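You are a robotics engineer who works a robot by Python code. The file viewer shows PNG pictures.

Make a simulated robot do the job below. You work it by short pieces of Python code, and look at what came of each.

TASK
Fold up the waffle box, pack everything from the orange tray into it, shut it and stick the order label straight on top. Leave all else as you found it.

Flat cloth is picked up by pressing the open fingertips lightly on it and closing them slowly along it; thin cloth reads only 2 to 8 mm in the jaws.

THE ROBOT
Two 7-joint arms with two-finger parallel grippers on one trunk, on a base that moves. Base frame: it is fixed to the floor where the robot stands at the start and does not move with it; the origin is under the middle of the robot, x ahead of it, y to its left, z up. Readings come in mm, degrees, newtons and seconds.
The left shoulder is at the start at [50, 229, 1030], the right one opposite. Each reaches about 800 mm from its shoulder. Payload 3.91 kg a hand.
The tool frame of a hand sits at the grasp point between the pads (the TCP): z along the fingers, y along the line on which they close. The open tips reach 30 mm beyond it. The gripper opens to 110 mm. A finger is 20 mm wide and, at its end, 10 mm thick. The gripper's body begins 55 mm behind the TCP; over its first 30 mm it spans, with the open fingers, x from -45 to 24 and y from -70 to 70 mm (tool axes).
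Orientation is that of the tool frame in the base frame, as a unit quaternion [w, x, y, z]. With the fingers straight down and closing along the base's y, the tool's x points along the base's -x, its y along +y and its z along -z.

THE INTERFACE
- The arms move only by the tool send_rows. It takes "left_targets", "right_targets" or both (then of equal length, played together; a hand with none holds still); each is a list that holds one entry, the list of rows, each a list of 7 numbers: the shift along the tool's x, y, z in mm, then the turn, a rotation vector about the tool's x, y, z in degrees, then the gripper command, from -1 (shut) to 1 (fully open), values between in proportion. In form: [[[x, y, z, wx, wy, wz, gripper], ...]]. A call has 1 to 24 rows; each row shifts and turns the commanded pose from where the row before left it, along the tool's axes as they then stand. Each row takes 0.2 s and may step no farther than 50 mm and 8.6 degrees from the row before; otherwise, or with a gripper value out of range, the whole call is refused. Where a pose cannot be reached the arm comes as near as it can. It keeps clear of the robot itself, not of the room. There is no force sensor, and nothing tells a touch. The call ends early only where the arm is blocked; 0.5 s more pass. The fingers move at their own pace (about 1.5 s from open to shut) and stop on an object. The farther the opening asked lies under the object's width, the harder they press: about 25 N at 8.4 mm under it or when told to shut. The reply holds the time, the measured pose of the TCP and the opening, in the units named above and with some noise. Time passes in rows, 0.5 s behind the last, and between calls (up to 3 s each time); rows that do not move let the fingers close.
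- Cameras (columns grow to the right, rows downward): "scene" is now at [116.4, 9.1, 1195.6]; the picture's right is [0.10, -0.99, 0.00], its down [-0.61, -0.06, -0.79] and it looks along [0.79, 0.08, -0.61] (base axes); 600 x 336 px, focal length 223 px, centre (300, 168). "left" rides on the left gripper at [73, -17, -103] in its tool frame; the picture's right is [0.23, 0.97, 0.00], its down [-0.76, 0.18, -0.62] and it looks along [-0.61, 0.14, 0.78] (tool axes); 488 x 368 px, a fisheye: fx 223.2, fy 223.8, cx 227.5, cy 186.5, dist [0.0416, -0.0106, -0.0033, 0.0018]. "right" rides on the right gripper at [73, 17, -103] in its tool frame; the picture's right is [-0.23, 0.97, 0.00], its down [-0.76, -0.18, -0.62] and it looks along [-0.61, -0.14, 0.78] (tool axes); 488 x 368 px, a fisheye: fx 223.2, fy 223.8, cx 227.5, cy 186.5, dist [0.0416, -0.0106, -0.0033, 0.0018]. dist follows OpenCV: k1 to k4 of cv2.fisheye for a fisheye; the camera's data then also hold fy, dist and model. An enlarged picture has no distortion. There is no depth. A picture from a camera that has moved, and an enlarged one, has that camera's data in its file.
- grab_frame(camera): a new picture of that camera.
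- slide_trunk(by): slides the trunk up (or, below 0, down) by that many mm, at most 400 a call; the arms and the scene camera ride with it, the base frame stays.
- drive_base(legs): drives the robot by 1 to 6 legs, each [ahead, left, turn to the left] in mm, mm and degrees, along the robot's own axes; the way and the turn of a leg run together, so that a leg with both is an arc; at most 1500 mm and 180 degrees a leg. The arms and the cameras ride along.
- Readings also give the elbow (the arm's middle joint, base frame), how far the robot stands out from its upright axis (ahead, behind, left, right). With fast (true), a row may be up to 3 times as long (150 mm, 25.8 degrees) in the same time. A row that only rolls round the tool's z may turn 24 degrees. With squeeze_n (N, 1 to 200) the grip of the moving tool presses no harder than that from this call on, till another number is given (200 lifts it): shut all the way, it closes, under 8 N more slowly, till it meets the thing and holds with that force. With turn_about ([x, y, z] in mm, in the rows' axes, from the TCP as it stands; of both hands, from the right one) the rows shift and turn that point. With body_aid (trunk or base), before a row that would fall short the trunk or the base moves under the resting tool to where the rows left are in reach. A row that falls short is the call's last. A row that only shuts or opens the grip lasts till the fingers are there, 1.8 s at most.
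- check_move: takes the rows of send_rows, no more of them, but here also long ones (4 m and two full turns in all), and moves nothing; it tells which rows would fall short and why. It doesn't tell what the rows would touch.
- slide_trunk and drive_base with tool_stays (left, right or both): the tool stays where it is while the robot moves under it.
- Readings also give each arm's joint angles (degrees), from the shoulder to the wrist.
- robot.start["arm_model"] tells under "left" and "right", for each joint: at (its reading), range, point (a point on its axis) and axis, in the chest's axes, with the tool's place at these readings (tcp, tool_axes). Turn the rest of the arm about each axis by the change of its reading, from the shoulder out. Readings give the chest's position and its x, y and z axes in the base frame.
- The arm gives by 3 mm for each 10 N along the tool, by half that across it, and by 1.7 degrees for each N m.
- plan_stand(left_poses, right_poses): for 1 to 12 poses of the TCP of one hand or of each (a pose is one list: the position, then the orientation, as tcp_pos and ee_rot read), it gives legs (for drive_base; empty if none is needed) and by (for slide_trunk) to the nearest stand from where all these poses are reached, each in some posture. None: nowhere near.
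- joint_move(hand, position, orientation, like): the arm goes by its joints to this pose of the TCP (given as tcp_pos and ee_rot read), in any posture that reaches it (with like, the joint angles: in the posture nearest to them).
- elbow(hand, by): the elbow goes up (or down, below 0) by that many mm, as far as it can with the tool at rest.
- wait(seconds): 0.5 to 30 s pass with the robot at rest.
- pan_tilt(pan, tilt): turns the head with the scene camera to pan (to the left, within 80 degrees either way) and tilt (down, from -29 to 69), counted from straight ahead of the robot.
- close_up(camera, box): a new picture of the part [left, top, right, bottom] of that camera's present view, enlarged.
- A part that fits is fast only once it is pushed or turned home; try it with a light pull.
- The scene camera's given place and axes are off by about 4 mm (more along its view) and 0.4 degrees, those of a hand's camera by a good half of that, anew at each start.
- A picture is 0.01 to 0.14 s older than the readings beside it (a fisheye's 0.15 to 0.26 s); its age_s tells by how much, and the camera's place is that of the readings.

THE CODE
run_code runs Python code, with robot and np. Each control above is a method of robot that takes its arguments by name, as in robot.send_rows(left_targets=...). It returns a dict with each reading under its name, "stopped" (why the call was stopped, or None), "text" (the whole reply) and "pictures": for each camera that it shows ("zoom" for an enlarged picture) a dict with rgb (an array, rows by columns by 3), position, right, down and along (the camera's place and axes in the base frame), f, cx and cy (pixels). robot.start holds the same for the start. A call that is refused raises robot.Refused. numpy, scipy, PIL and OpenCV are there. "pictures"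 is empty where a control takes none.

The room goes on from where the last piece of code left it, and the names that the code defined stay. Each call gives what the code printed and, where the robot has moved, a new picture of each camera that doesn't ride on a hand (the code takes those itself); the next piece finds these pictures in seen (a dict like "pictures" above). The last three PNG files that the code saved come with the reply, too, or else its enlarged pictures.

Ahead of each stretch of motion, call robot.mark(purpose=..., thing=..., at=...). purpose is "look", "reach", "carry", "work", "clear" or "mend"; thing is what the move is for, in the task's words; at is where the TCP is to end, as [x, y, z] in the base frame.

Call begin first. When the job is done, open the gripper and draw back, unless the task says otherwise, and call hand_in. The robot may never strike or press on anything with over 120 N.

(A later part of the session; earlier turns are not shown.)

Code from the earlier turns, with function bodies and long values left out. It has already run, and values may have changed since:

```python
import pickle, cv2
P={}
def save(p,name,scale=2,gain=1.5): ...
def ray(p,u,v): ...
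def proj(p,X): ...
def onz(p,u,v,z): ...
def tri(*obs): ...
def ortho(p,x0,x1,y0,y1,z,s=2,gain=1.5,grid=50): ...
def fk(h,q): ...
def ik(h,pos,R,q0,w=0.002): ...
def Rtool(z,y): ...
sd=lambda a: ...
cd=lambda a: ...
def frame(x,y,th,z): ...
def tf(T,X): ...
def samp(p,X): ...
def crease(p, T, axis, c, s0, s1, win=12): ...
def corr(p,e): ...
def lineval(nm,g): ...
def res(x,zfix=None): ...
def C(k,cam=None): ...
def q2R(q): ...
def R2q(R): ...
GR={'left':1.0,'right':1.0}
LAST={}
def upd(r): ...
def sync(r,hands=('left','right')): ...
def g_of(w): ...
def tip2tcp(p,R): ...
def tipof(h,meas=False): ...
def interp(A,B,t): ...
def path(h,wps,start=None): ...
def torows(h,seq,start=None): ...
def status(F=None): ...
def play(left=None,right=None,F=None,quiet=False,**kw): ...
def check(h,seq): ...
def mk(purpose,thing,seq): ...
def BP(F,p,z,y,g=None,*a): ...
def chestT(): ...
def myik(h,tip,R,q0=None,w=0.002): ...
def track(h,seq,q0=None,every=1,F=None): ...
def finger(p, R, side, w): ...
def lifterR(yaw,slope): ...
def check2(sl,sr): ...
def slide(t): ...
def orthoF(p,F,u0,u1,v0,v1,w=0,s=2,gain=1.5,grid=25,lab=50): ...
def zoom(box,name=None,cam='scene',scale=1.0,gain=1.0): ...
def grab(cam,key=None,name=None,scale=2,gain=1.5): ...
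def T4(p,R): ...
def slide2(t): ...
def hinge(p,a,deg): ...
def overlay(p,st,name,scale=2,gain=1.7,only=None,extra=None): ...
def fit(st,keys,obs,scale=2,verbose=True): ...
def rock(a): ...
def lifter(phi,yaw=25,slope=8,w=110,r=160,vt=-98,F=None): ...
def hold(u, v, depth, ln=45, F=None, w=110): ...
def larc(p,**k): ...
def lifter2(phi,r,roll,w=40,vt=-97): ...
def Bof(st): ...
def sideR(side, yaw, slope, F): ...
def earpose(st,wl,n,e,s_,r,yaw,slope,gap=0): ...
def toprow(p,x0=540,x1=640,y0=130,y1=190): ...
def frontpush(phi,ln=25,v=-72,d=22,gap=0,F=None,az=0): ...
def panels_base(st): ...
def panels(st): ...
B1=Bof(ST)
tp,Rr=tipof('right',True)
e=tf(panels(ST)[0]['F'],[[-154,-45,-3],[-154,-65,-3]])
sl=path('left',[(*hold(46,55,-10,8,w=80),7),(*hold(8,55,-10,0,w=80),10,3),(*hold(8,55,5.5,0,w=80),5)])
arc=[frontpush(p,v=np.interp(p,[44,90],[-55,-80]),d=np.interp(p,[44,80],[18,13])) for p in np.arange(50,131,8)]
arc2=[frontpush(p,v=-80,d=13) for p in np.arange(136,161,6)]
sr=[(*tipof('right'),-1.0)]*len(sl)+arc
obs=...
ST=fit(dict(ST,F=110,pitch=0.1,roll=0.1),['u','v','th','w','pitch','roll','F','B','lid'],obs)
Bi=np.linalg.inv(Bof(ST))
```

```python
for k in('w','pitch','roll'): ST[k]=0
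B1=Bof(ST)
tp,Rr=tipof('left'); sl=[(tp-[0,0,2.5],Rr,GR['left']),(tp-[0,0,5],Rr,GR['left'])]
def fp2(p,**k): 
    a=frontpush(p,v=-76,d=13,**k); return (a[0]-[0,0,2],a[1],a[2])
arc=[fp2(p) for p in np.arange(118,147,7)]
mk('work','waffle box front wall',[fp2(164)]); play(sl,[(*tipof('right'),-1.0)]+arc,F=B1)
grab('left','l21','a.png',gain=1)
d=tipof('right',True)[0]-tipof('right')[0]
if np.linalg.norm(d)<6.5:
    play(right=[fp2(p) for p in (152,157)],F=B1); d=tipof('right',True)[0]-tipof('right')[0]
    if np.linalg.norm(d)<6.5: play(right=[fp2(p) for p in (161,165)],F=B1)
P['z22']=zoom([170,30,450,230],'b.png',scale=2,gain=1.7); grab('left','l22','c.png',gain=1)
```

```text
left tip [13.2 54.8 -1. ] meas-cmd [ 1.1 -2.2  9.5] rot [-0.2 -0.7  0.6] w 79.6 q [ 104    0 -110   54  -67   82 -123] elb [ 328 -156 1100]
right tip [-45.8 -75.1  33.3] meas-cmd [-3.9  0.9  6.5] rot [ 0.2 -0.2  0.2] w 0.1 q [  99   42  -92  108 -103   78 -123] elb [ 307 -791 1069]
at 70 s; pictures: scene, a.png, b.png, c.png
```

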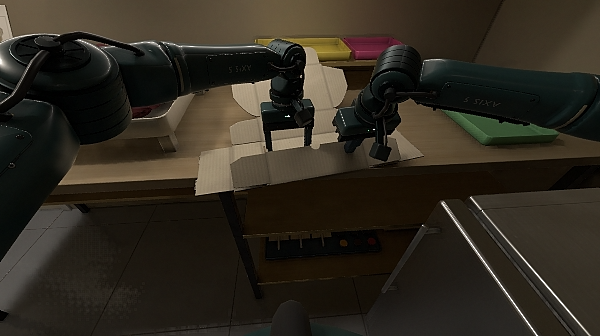

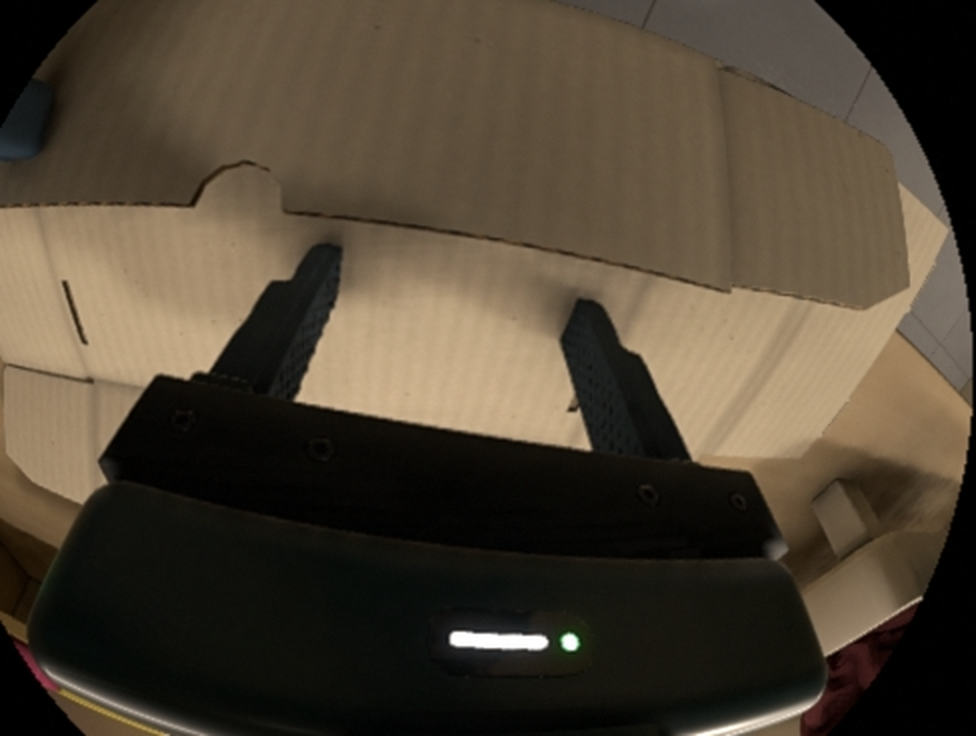

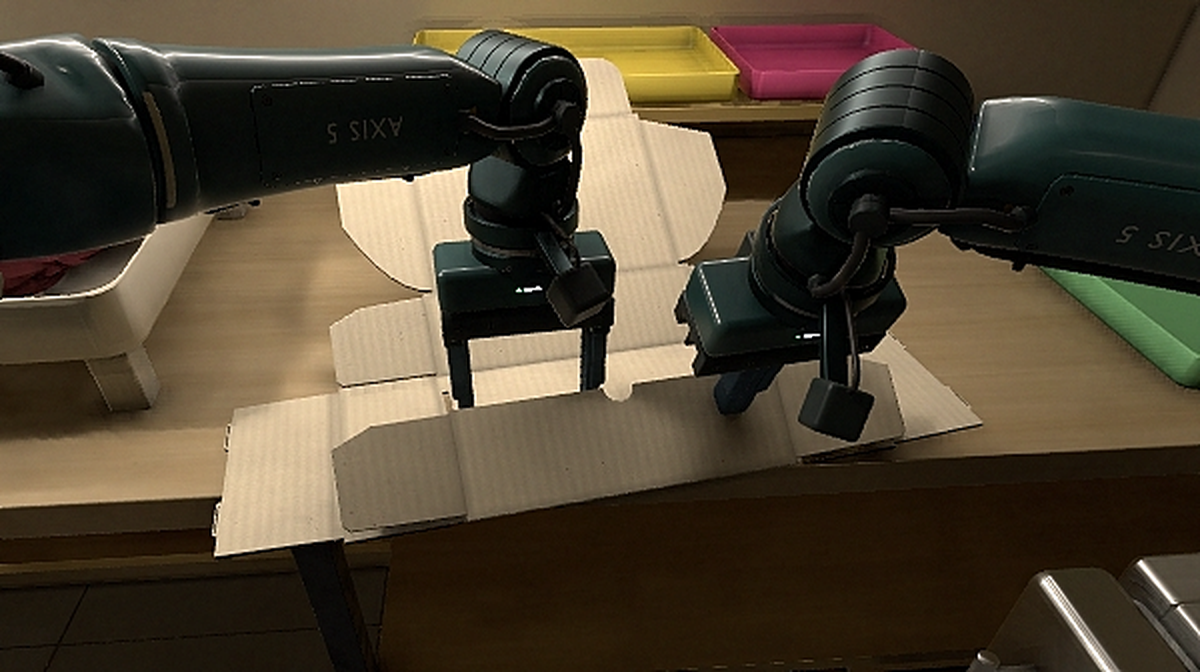

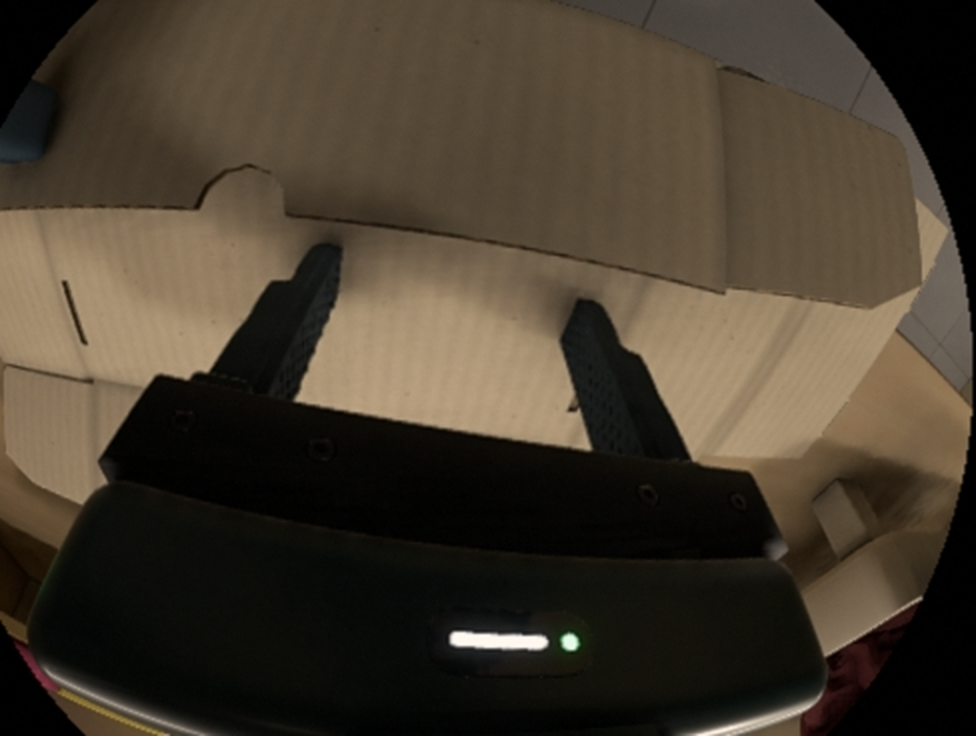

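```python
s22=fit(dict(ST,F=140),['F','eFL'],[('l22','F',(-154,10,-1.5),(286,216)),('l22','F',(-154,-10,-1.5),(197,208)),('l22','F',(-154,115,-1.5),(724,293)),('l22','eFL',(-137,191.5,-1.5),(921,287)),('l22','eFL',(-149,167,-1.5),(868,308)),('z22','eFL',(-137,191.5,-3),(333,452))])
overlay('l22',s22,'a.png',gain=1)
arc=[frontpush(p,v=-76,d=np.interp(p,[60,90],[16,13])) for p in np.arange(138,69,-8.5)]
mk('work','waffle box front wall',arc); play(right=arc,F=B1)
P['z23']=zoom([170,30,450,230]); grab('left','l23','b.png',gain=1); grab('right','r23'); overlay('r23',dict(ST,F=70),'c.png',gain=1.5)
```

```text
{'F': 141.3, 'eFL': -12.8} res [1.4 1.7 0.8 1.1 0.6 2. ]
left tip [13.1 54.8 -1.1] meas-cmd [ 1.  -2.2  9.4] rot [-0.2 -0.4  0.5] w 79.6 q [ 104    0 -110   54  -67   82 -123] elb [ 331 -155 1103]
right tip [-110.2  -75.3   48.5] meas-cmd [1.3 0.7 0.7] rot [ 0.  -0.1 -0.2] w 0.1 q [ 101   50  -90  122 -101   82 -116] elb [ 282 -820 1078]
at 73 s; pictures: scene, a.png, b.png, c.png
```

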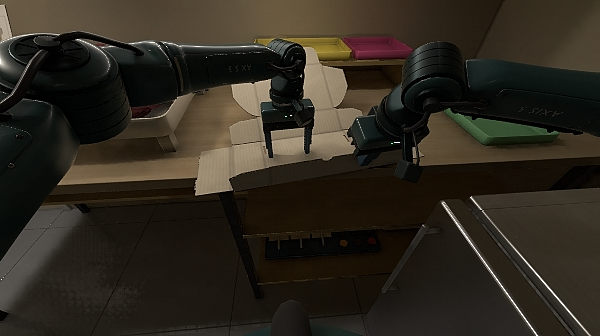

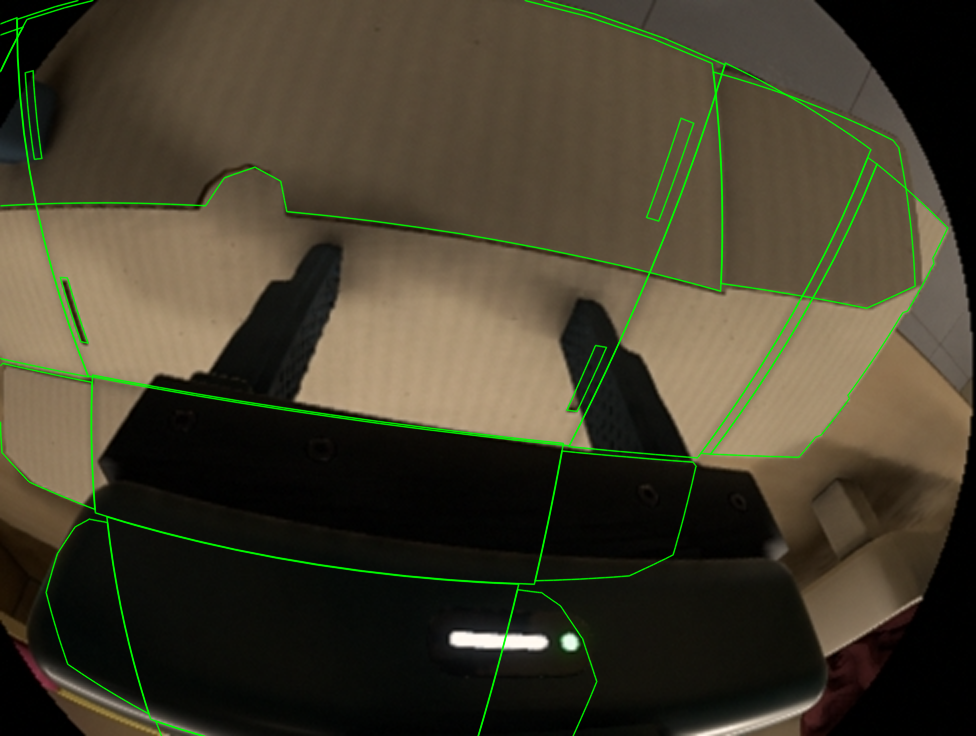

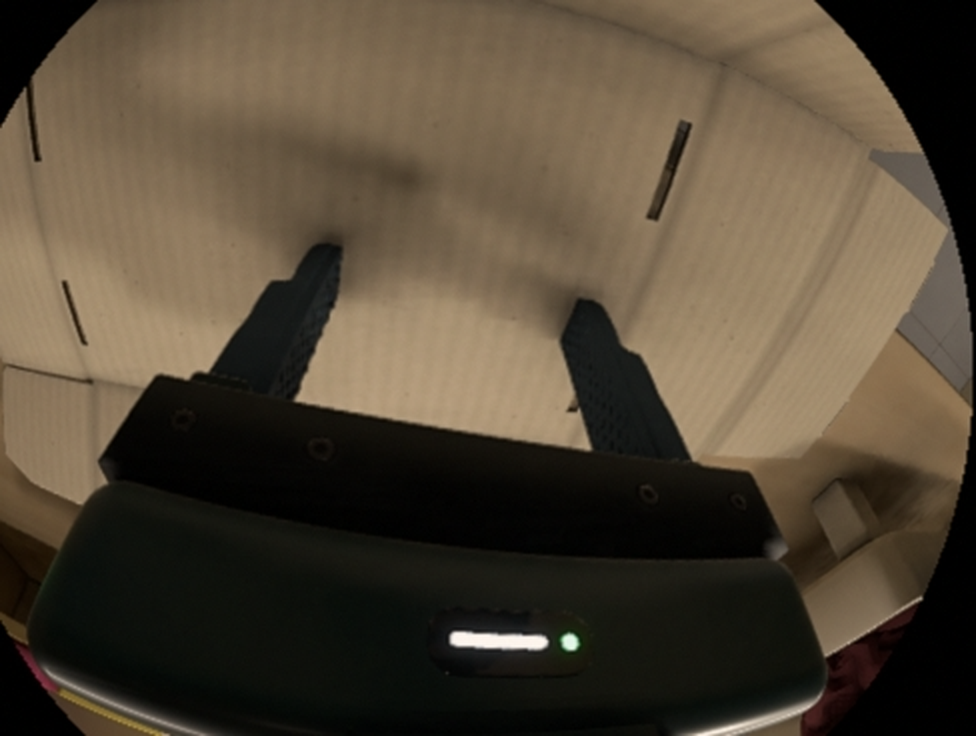

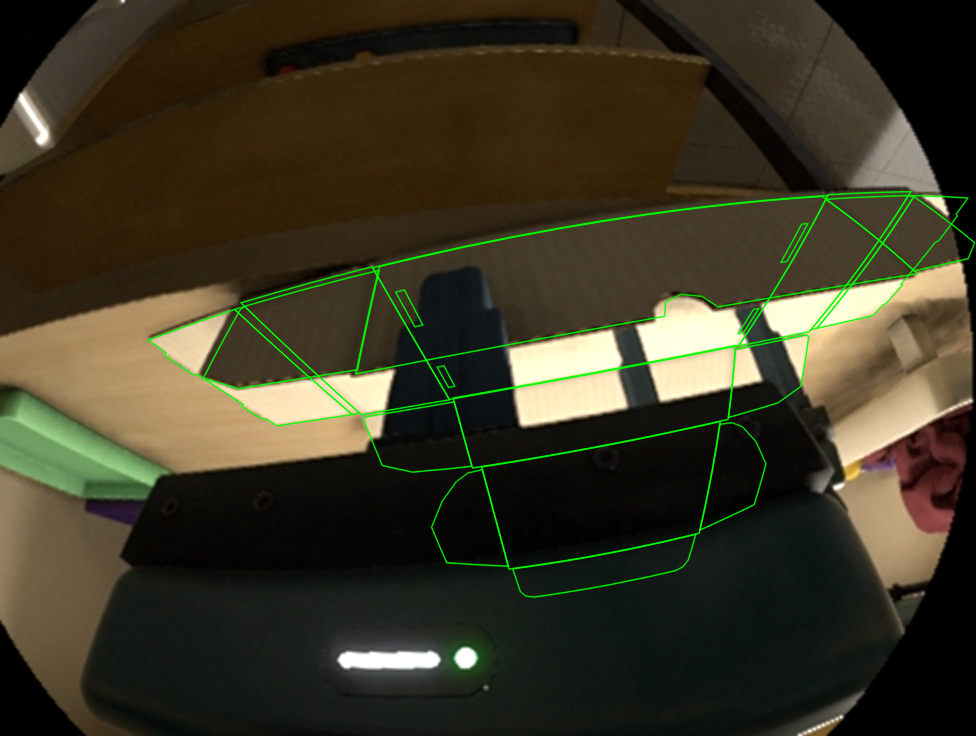

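```python
arc=[frontpush(p,v=-76,d=np.interp(p,[30,70],[20,15]),gap=np.interp(p,[30,70],[6,0])) for p in np.arange(62,29,-8)]
mk('clear','waffle box front wall',arc); play(right=arc,F=B1)
P['z24']=zoom([170,30,450,230],'a.png',scale=2,gain=1.7); grab('left','l24','b.png',gain=1); grab('right','r24'); overlay('r24',dict(ST,F=50),'c.png',gain=1.5)
```

```text
left tip [13.1 54.8 -1.1] meas-cmd [ 1.  -2.2  9.4] rot [-0.2 -0.4  0.5] w 79.6 q [ 104    0 -110   54  -67   82 -123] elb [ 331 -155 1103]
right tip [-149.6  -75.6    8.6] meas-cmd [ 1.5  0.4 -0. ] rot [ 0.1 -0.3 -0.2] w 0.1 q [  97   54  -92  132 -108   81 -110] elb [ 267 -837 1060]
at 75 s; pictures: scene, a.png, b.png, c.png
```

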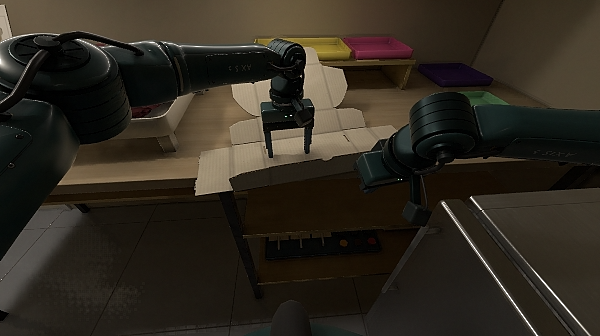

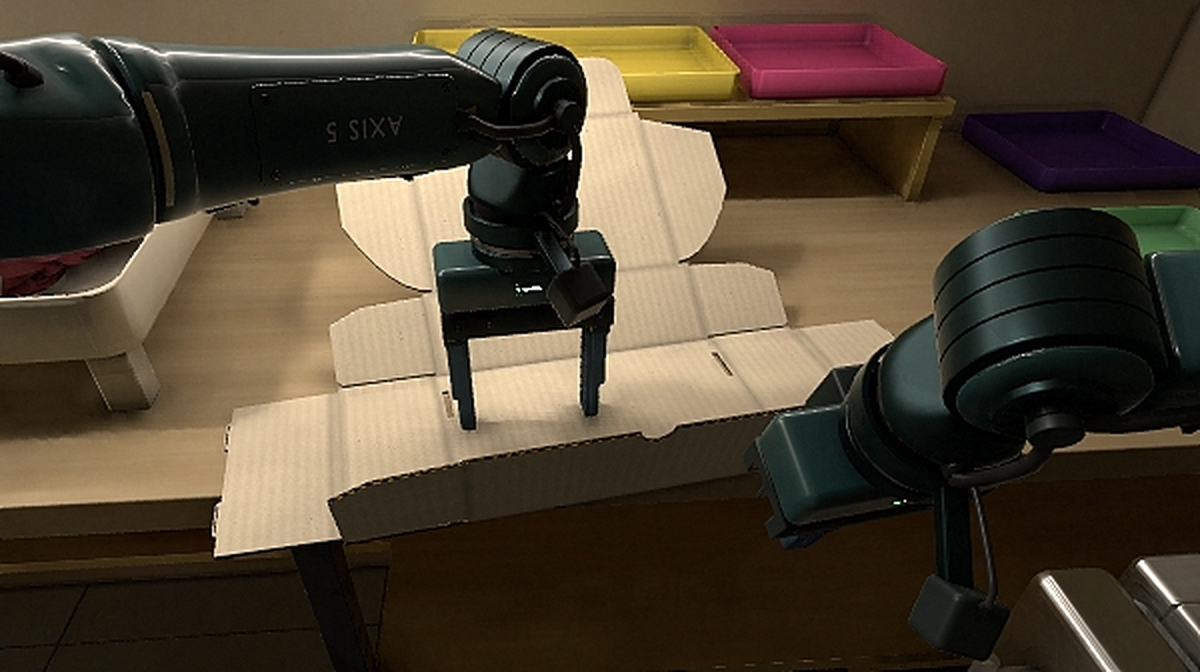

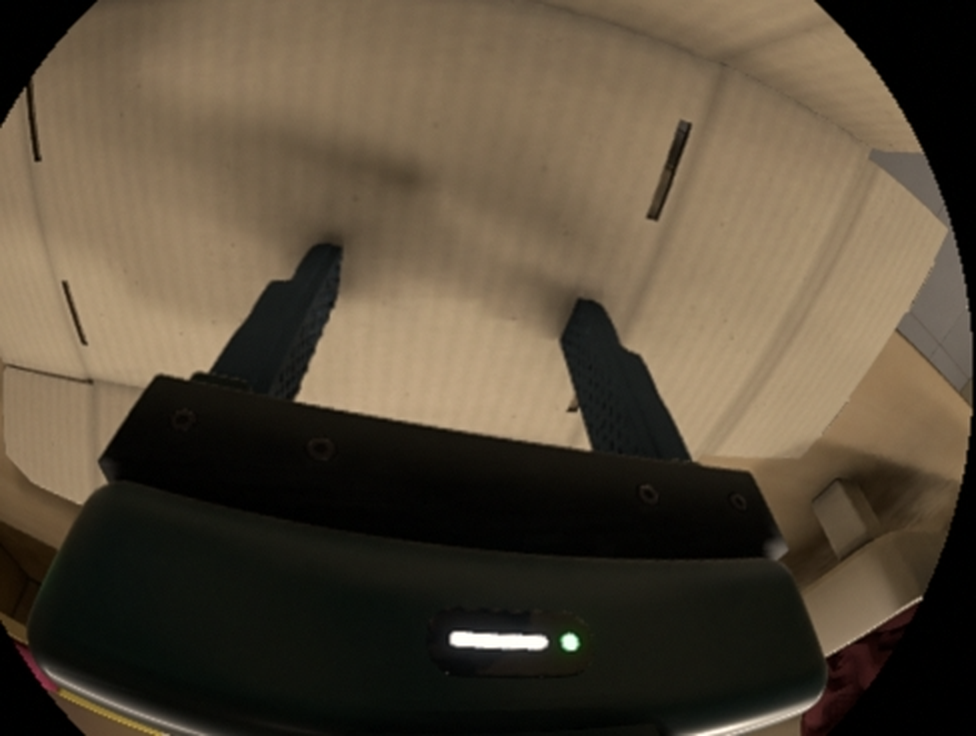

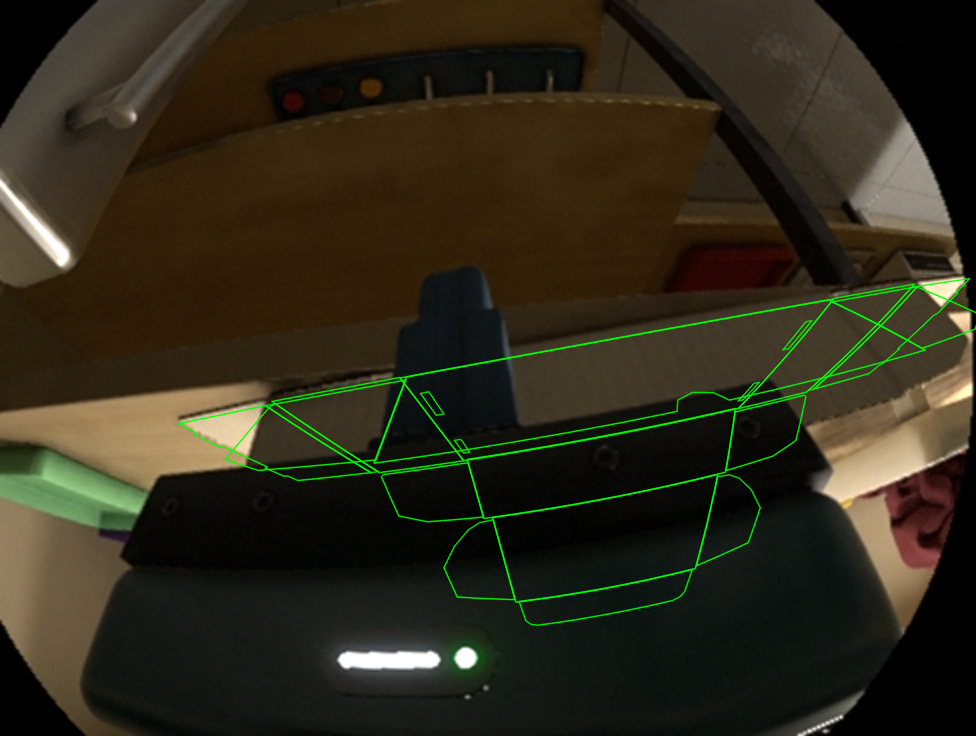

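```python
def shift(a,b,box):
    x0,y0,x1,y1=[v//2 for v in box]
    A=cv2.resize(a['rgb'].astype(np.float32).mean(2),None,fx=4,fy=4,interpolation=cv2.INTER_CUBIC); B=cv2.resize(b['rgb'].astype(np.float32).mean(2),None,fx=4,fy=4,interpolation=cv2.INTER_CUBIC)
    m=12; t=A[y0*4:y1*4,x0*4:x1*4]; s_=B[(y0-m)*4:(y1+m)*4,(x0-m)*4:(x1+m)*4]
    rr=cv2.matchTemplate(s_,t,cv2.TM_CCOEFF_NORMED); j=np.unravel_index(rr.argmax(),rr.shape); return ((j[1]-4*m)/2,(j[0]-4*m)/2)
r=robot.wait(seconds=10); upd(r)
P['z25']=zoom([170,30,450,230])
for a,b in(('z20','z22'),('z22','z23'),('z23','z24'),('z24','z25')):
    print(a,b,'lid flap',shift(P[a],P[b],(690,116,735,150)),'notch',shift(P[a],P[b],(630,420,690,450)),'ref',shift(P[a],P[b],(200,530,240,570)))
ST=fit(dict(ST,F=70,B=35),['F','B','lid','eFL'],[('z24','F',(-154,10,-1.5),(640,433)),('z24','F',(-154,-10,-1.5),(677,427)),('z24','F',(-154,115,-1.5),(464,461)),('z24','eFL',(-137,191.5,-1.5),(328,501)),('z24','eBL',(137,191.5),(329,326)),('z24','fR',(287,-170.5),(710,131)),('z24','lid',(313,-107),(634,113)),('z24','lid',(157,-107),(678,262)),('z24','eBR',(137,-191.5),(774,271))])
overlay('z25',ST,'a.png')
```

```text
z20 z22 lid flap (np.float64(-2.0), np.float64(0.0)) notch (np.float64(24.0), np.float64(-11.0)) ref (np.float64(1.0), np.float64(1.0))
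z22 z23 lid flap (np.float64(0.5), np.float64(-0.5)) notch (np.float64(13.5), np.float64(3.5)) ref (np.float64(0.0), np.float64(0.0))
z23 z24 lid flap (np.float64(0.0), np.float64(0.0)) notch (np.float64(0.0), np.float64(0.0)) ref (np.float64(0.0), np.float64(0.0))
z24 z25 lid flap (np.float64(0.0), np.float64(0.0)) notch (np.float64(0.0), np.float64(0.0)) ref (np.float64(0.0), np.float64(0.0))
{'F': 72.6, 'B': 34.4, 'lid': -1.6, 'eFL': -1.1} res [1.5 1.2 0.6 0.1 1.  0.8 4.3 0.9 0.6]
at 85 s; pictures: scene, a.png
```

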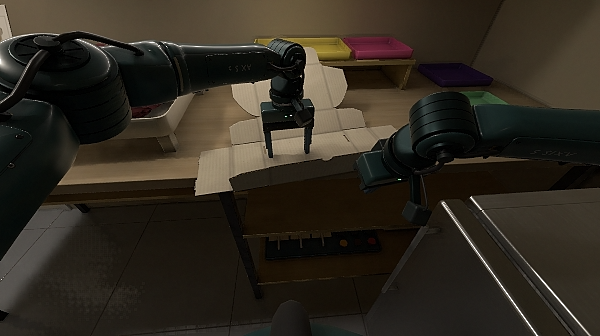

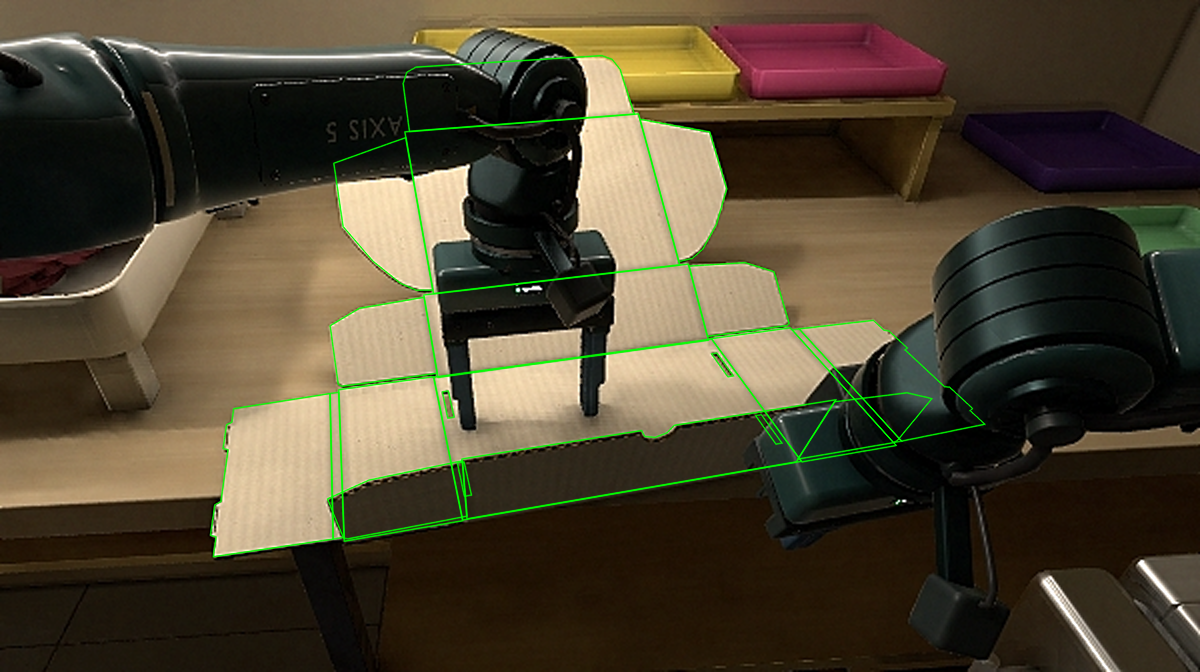

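```python
ST.update(eFL=0); B1=Bof(ST)
def frontear(st,n,e,s_=48,r=30,slope=55,wmax=75,xa=-6,gap=0,wid=None):
    side=1 if n=='L' else -1; k='eF'+n; Ts=panels(dict(st,**{k:e}))[0]; T=Ts[k]; B=Ts['base']
    R0=sideR(side,0,slope,np.eye(4)); R=(B@hinge([0,0,0],[0,1,0],st['F']-90))[:3,:3]@R0
    inn=Ts['F'][:3,2]; sb=np.sign(R[:,1]@inn)   # finger B lies toward the inside
    nrm=-T[:3,2]
    pB=tf(T,[-(81.4+r),side*(115+s_),-3])+nrm*(10*abs(nrm@R[:,0])+5*abs(nrm@R[:,1])+gap)
    xB=(pB-tf(Ts['F'],[-100,0,-1.5]))@inn-5
    w=wid if wid is not None else (wmax if e<100 else min(wmax,max(xB-xa,wmax-(e-100)*0.95)))
    return (pB-inn*(5+w/2),R,g_of(w))
f0=frontear(ST,'R',0,gap=14)
print(tf(np.linalg.inv(B1),f0[0]))
sq=path('right',[(tf(B1,[-175,-130,15]),B1[:3,:3]@Rtool([0.4,0.3,-0.87],[0.7,0.7,0.4]),g_of(40),20),(*f0,14)])
arc=[frontear(ST,'R',e) for e in np.arange(0,151,10)]
print([round((a[2]+1)*55) for a in arc]); track('right',sq+arc,every=6)
if check2([(*tipof('left'),GR['left'])],sq+arc):
    mk('reach','waffle box right front ear',sq); play(right=sq,F=B1)
    P['z26']=zoom([170,30,450,230],'a.png',scale=2,gain=1.7); grab('right','r26'); overlay('r26',ST,'b.png',gain=1.3)
```

```text
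[-150.49 -163.      8.29]
[75, 75, 75, 75, 75, 75, 75, 75, 75, 75, 75, 66, 56, 46, 40, 34]
0 0.0 [  96   58  -91  132 -105   79 -107] elb [-263 -403  203] wr [-162 -120  210]
6 0.0 [ 92  78 -87 131 -90  64 -91] elb [-361 -450  187] wr [-163 -225  206]
12 0.0 [ 88  77 -88 109 -61  64 -80] elb [-356 -449  180] wr [ -90 -307  180]
18 0.0 [ 89  68 -87 100 -61  66 -79] elb [-310 -431  182] wr [ -44 -291  195]
24 0.0 [ 91  61 -87 100 -64  63 -72] elb [-276 -413  186] wr [ -29 -242  202]
28 0.0 [ 91  58 -88 102 -66  61 -67] elb [-265 -405  187] wr [ -35 -212  202]
every row is in reach
left tip [13.  55.  -1.1] meas-cmd [ 0.9 -2.   9.4] rot [-0.2 -0.4  0.4] w 79.6 q [ 104    0 -110   54  -67   82 -123] elb [ 331 -155 1103]
right tip [-149.9 -161.4    8.7] meas-cmd [0.6 1.6 0.4] rot [ 0.1  0.1 -0.1] w 74.7 q [ 84  76 -84 109 -62  64 -79] elb [ 169 -905 1024]
at 88 s; pictures: scene, a.png, b.png
```

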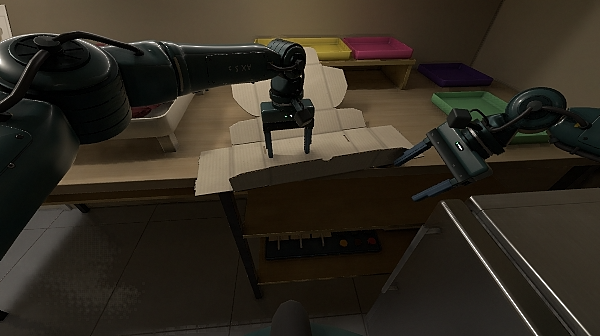

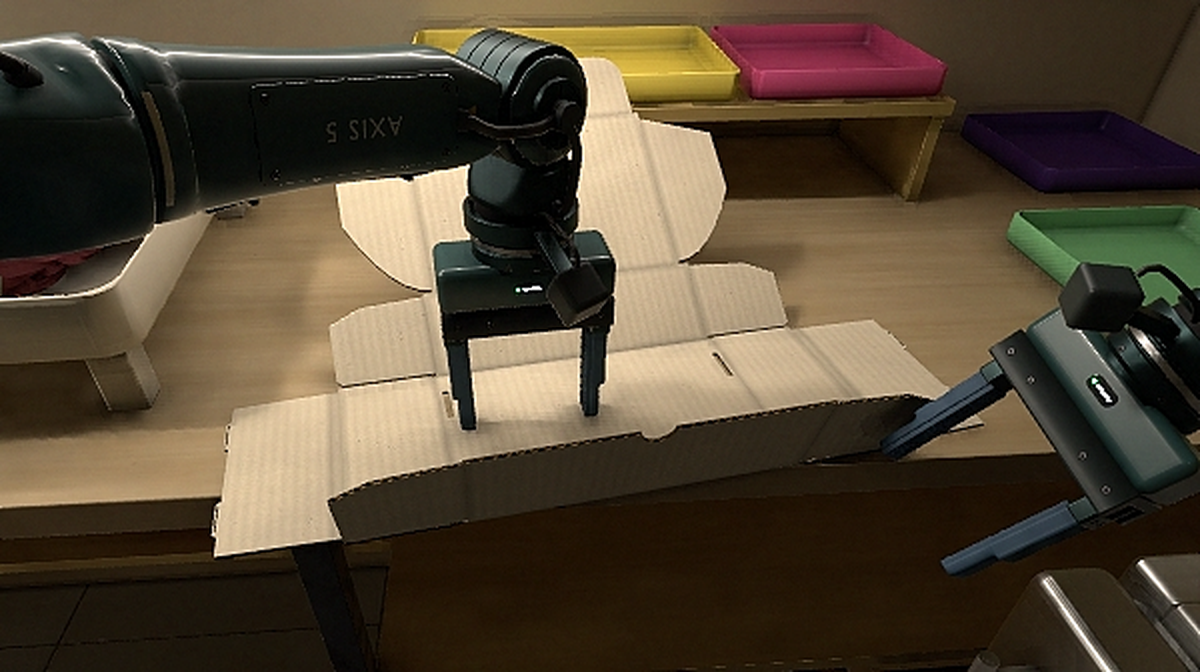

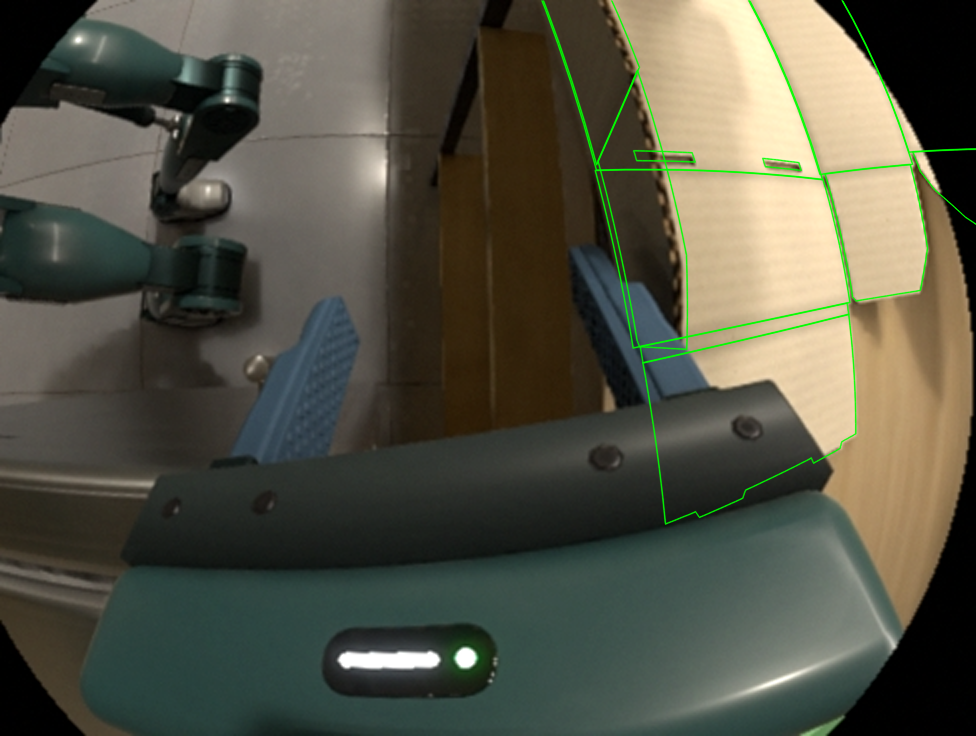

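```python
mk('work','waffle box right front ear',arc); play(right=arc,F=B1,squeeze_n=10)
P['z27']=zoom([170,30,450,230],'a.png',scale=2,gain=1.7); grab('right','r27'); overlay('r27',dict(ST,eFR=150),'b.png',gain=1.3)
```

```text
left tip [12.9 55.  -1.1] meas-cmd [ 0.8 -2.   9.4] rot [-0.2 -0.4  0.4] w 79.6 q [ 104    0 -110   54  -67   82 -123] elb [ 328 -152 1105]
right tip [-78.7 -77.7  31.3] meas-cmd [1.4 0.7 1. ] rot [-0.1 -0.1  0. ] w 43.3 q [ 91  58 -88 102 -66  61 -66] elb [ 256 -855 1041]
at 92 s; pictures: scene, a.png, b.png
```

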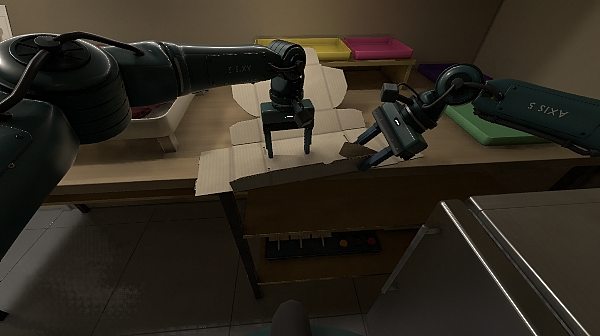

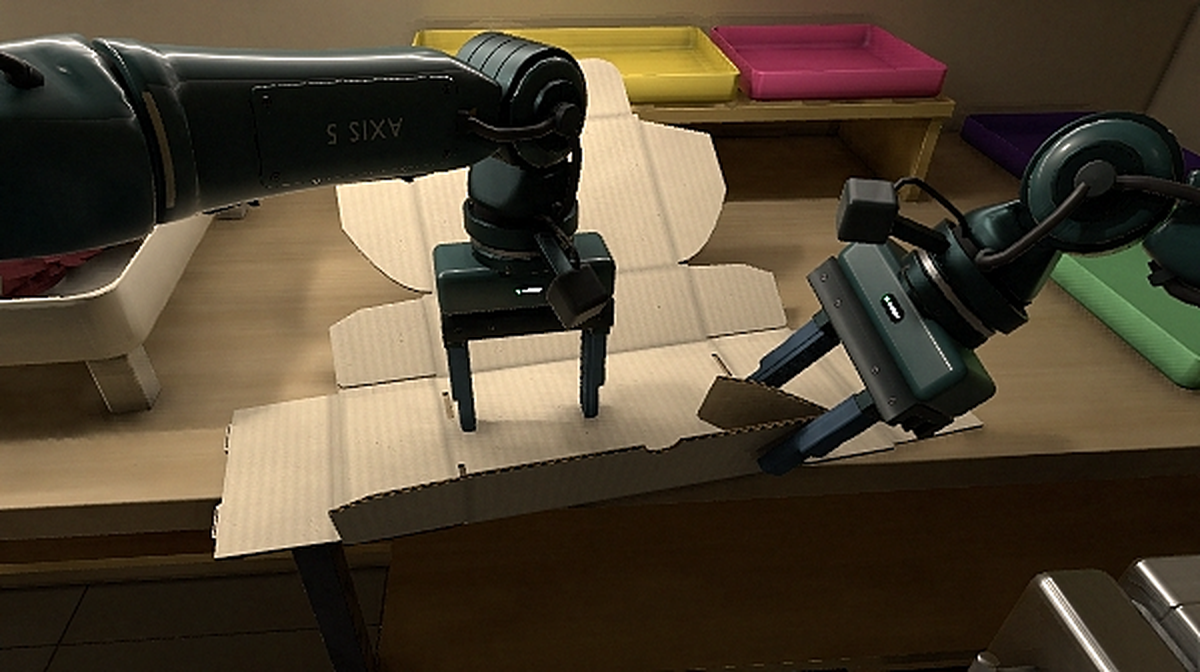

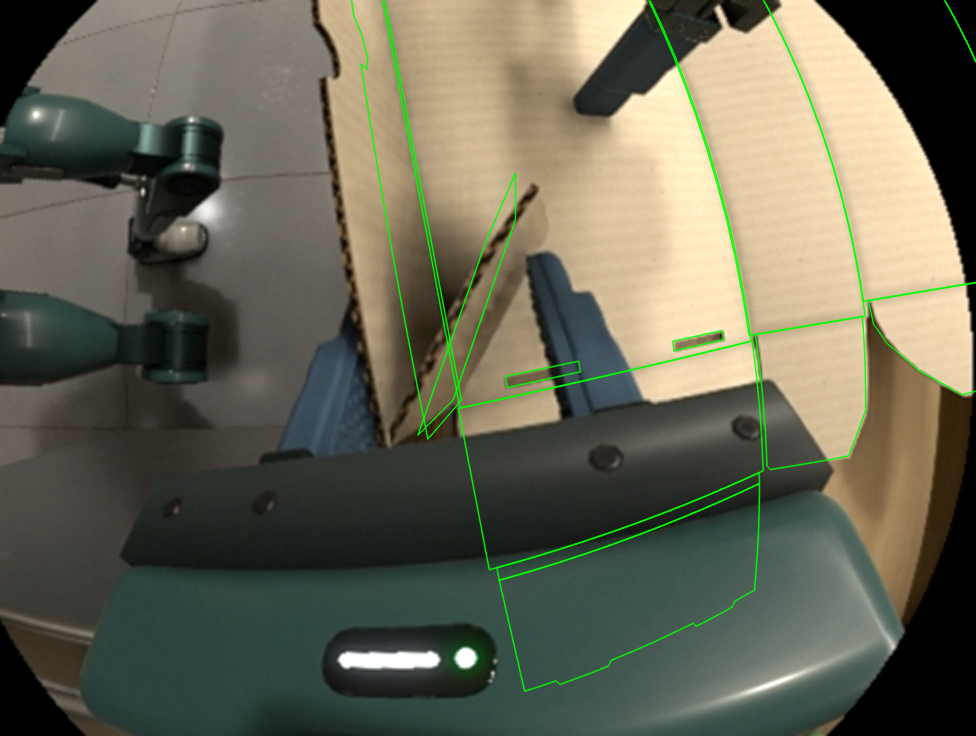

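```python
s27=fit(dict(ST,F=65,eFR=140),['F','eFR'],[('r27','F',(-154,-10,-1.5),(324,77)),('r27','eFR',(-137,-191.5,-1.5),(534,186)),('z27','eFR',(-137,-191.5,0),(717,378)),('z27','F',(-154,-10,-1.5),(681,438))])
tp,Rr=tipof('right')
play(right=[(tp,Rr,g_of(25))]*3,F=B1,squeeze_n=16)
grab('right','r28'); overlay('r28',s27,'b.png',gain=1.3)
```

```text
{'F': 66.0, 'eFR': 141.6} res [1.6 0.4 0.6 2.3]
left tip [12.9 55.  -1.1] meas-cmd [ 0.8 -2.   9.4] rot [-0.2 -0.4  0.4] w 79.6 q [ 104    0 -110   54  -67   82 -123] elb [ 328 -152 1105]
right tip [-78.8 -77.9  31.3] meas-cmd [1.3 0.5 0.9] rot [ 0.  -0.1 -0.2] w 25.6 q [ 91  58 -88 102 -66  61 -66] elb [ 253 -855 1041]
at 93 s; pictures: scene, b.png
```

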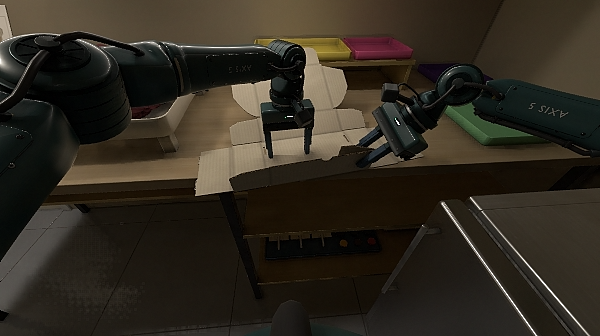

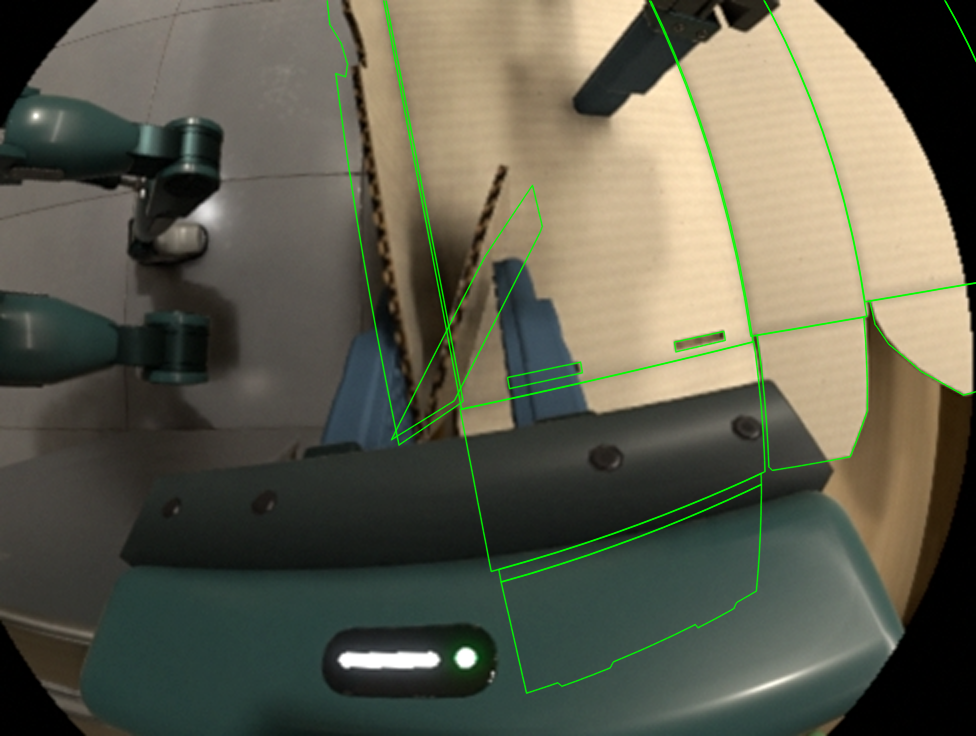

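```python
tp,Rr=tipof('right'); inn=panels(ST)[0]['F'][:3,2]
play(right=[(tp-inn*3,Rr,g_of(17)),(tp-inn*7,Rr,g_of(9)),(tp-inn*7,Rr,g_of(9))],F=B1,squeeze_n=16)
grab('right','r29'); overlay('r29',dict(ST,eFR=172),'a.png',gain=1.3); w29=LAST['right_width']
arc=[frontear(ST,'R',e) for e in np.arange(160,59,-10)]
mk('clear','waffle box right front ear',arc); play(right=arc,F=B1,squeeze_n=200)
grab('right','r30'); overlay('r30',dict(ST,eFR=85),'b.png',gain=1.3); P['z30']=zoom([170,30,450,230],'c.png',scale=2,gain=1.7)
```

```text
left tip [12.9 55.  -1.1] meas-cmd [ 0.8 -2.   9.4] rot [-0.2 -0.4  0.4] w 79.6 q [ 104    0 -110   54  -67   82 -123] elb [ 328 -152 1105]
right tip [-86.5 -77.3  28.5] meas-cmd [0.2 1.1 0.2] rot [ 0.1  0.2 -0.3] w 9.2 q [ 91  59 -88 104 -66  60 -66] elb [ 247 -857 1040]
left tip [12.9 55.  -1.1] meas-cmd [ 0.8 -2.   9.4] rot [-0.2 -0.4  0.4] w 79.6 q [ 104    0 -110   54  -67   82 -123] elb [ 328 -152 1105]
right tip [ -95.6 -146.2   27.1] meas-cmd [0.9 2.5 1.9] rot [ 0.1  0.  -0.3] w 74.8 q [ 88  66 -85  99 -62  66 -77] elb [ 220 -876 1036]
at 96 s; pictures: scene, a.png, b.png, c.png
```

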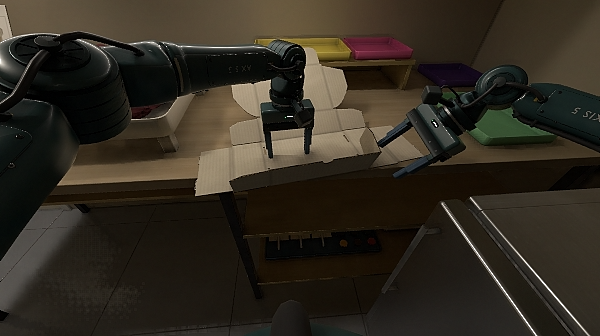

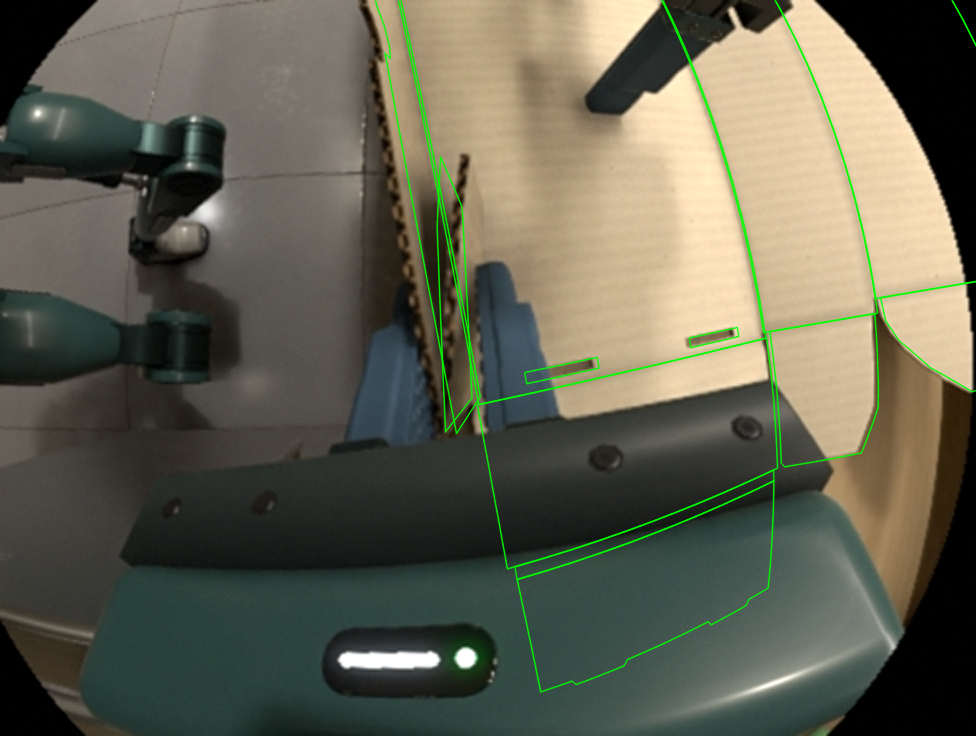

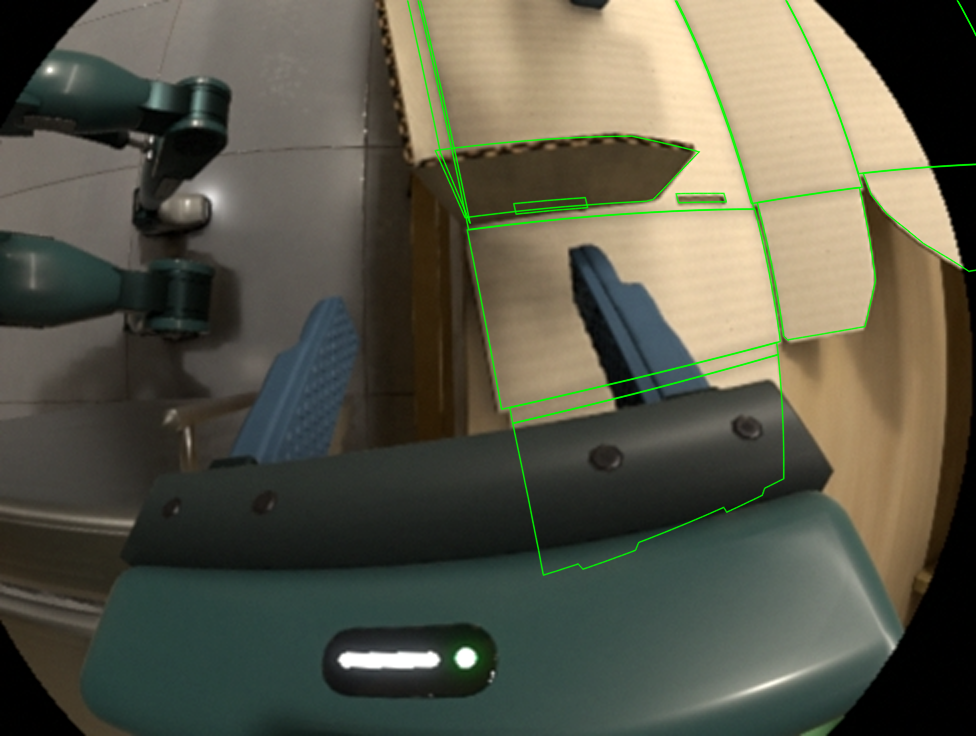

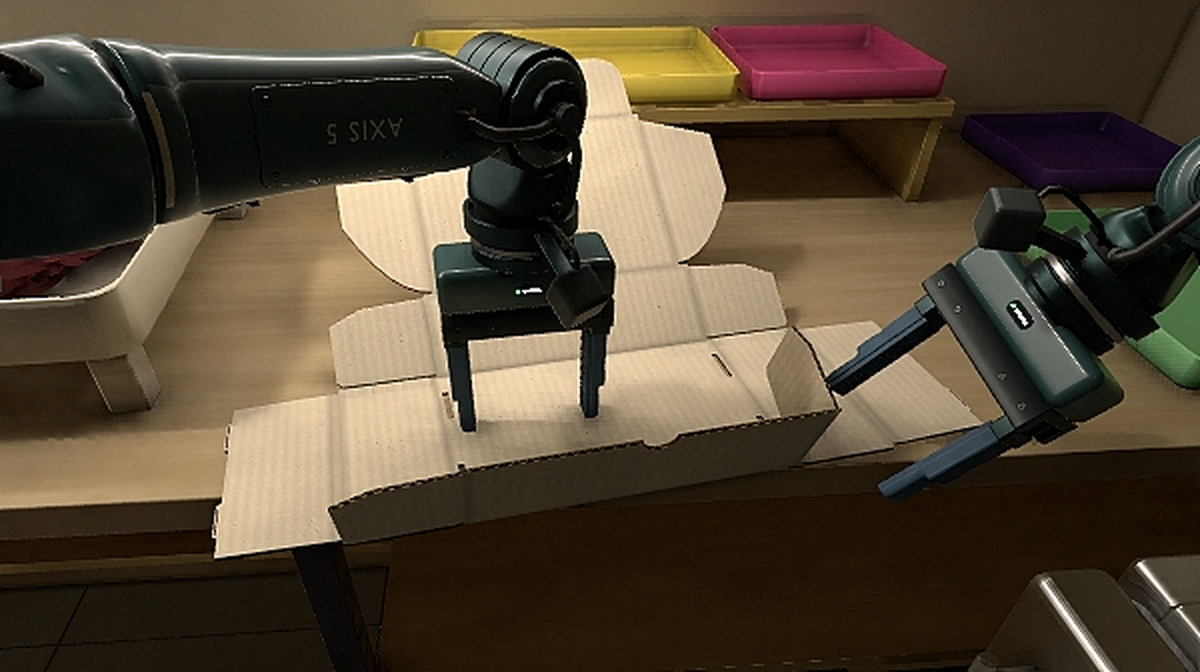

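```python
ST=fit(dict(ST,F=68,eFR=87),['F','eFR'],[('r30','F',(-154,-115,-1.5),(414,165)),('r30','eFR',(-137,-191.5,-1.5),(695,148)),('z30','eFR',(-137,-191.5,0),(793,326)),('z30','F',(-154,-10,-1.5),(678,435))])
def backear(st,n,e,gap=0,r=None,sg=None):
    side=1 if n=='L' else -1; k='eB'+n; Ts=panels(dict(st,**{k:e}))[0]; T=Ts[k]; Tw=Ts['B']
    sg=np.interp(e,[0,90,170],[40,45,50]) if sg is None else sg; r=np.interp(e,[20,130],[46,24]) if r is None else r
    z=np.array([0,-side*cd(sg),-sd(sg)]); R=Tw[:3,:3]@Rtool(z,np.cross(z,[0,0,1.])); nrm=-T[:3,2]
    if e<=sg: p=tf(T,[81.4+r,side*191.5,-3])+np.interp(e,[0,40],[11,17])*R[:,2]-(10+gap)*R[:,0]
    else: p=tf(T,[81.4+r,side*(115+np.interp(e,[40,100,170],[59.5,56,46])),-3])+nrm*(10*abs(nrm@R[:,0])+gap)+ (0 if e>60 else (60-e)/20*0)
    return (p,R,-1.0)
def lowest(pose,F):
    p,R,g=pose; w=(g+1)*55
    pts=[[a*10,b*(w/2+10),0] for a in(-1,1) for b in(-1,1)]+[[a*24,b*max(62,w/2+16),c] for a in(-1,1) for b in(-1,1) for c in(-85,-140)]+[[-45,b*20,c] for b in(-1,1) for c in(-97,-130)]+[[a,b*35,c] for a in(60,100) for b in(-1,1) for c in(-125,-165)]
    X=tf(np.linalg.inv(F),np.array(pts)@R.T+p); return X[:4,2].min().round(1),X[4:,2].min().round(1)
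b0=backear(ST,'R',0,gap=2); print(tf(np.linalg.inv(B1),b0[0]),lowest(b0,B1))
arc=[backear(ST,'R',e) for e in np.r_[5,np.arange(14,171,12)]]
print([tf(np.linalg.inv(B1),a[0]).round() for a in arc])
pre=b0[0]+B1[:3,:3]@[0,-24,5]
sq=path('right',[(tf(B1,[-40,-200,60]),B1[:3,:3]@sideR(-1,0,48,np.eye(4)),g_of(30),22),(pre+B1[:3,:3]@[-10,-5,25],b0[1],-1,24),(pre,b0[1],-1,14),(*b0,12)])
track('right',sq+arc,every=6)
if check2([(*tipof('left'),GR['left'])],sq+arc):
    mk('reach','waffle box right back ear',sq); play(right=sq,F=B1)
    P['z31']=zoom([170,30,450,230],'a.png',scale=2,gain=1.7); grab('right','r31'); overlay('r31',ST,'b.png',gain=1.3)
```

```text
{'F': 68.4, 'eFR': 85.3} res [1.8 0.6 1.  1.1]
[ 129.39 -190.79    9.83] (np.float64(-2.1), np.float64(4.7))
[array([ 125., -189.,   16.]), array([ 119., -186.,   25.]), array([ 110., -180.,   36.]), array([ 101., -171.,   45.]), array([  93., -162.,   52.]), array([  86., -152.,   58.]), array([  81., -141.,   62.]), array([  77., -128.,   63.]), array([  74., -115.,   62.]), array([  74., -102.,   58.]), array([ 76., -90.,  52.]), array([ 80., -81.,  44.]), array([ 84., -76.,  37.]), array([ 89., -73.,  30.]), array([ 93., -71.,  24.])]
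0 0.0 [ 89  62 -85  90 -58  73 -80] elb [-284 -417  182] wr [  -9 -298  206]
6 0.0 [  89   36  -81   35  -50   91 -106] elb [-184 -321  182] wr [ 115 -350  201]
12 32.1 [  84   21  -75    8  -46   81 -134] elb [-150 -249  158] wr [ 134 -343  134]
18 4.3 [  86   19  -77    7  -45   84 -131] elb [-146 -238  170] wr [ 142 -322  156]
24 0.0 [  86   40  -81   60  -51   62 -105] elb [-195 -336  171] wr [  94 -256  192]
30 0.0 [ 85  35 -85  62 -57  53 -99] elb [-181 -314  164] wr [  97 -198  163]
right hand would fall short: row 7, 8, 9, 10, 11, 12, 13, 14, 15 (row 7: joint 4 at its end (1 is at the shoulder); short by 13.0 mm and 2.0 degrees; another posture of the arm reaches the last pose; with body_aid the robot looks for a place from which the rows are in reach)
at 96 s; pictures: scene
```

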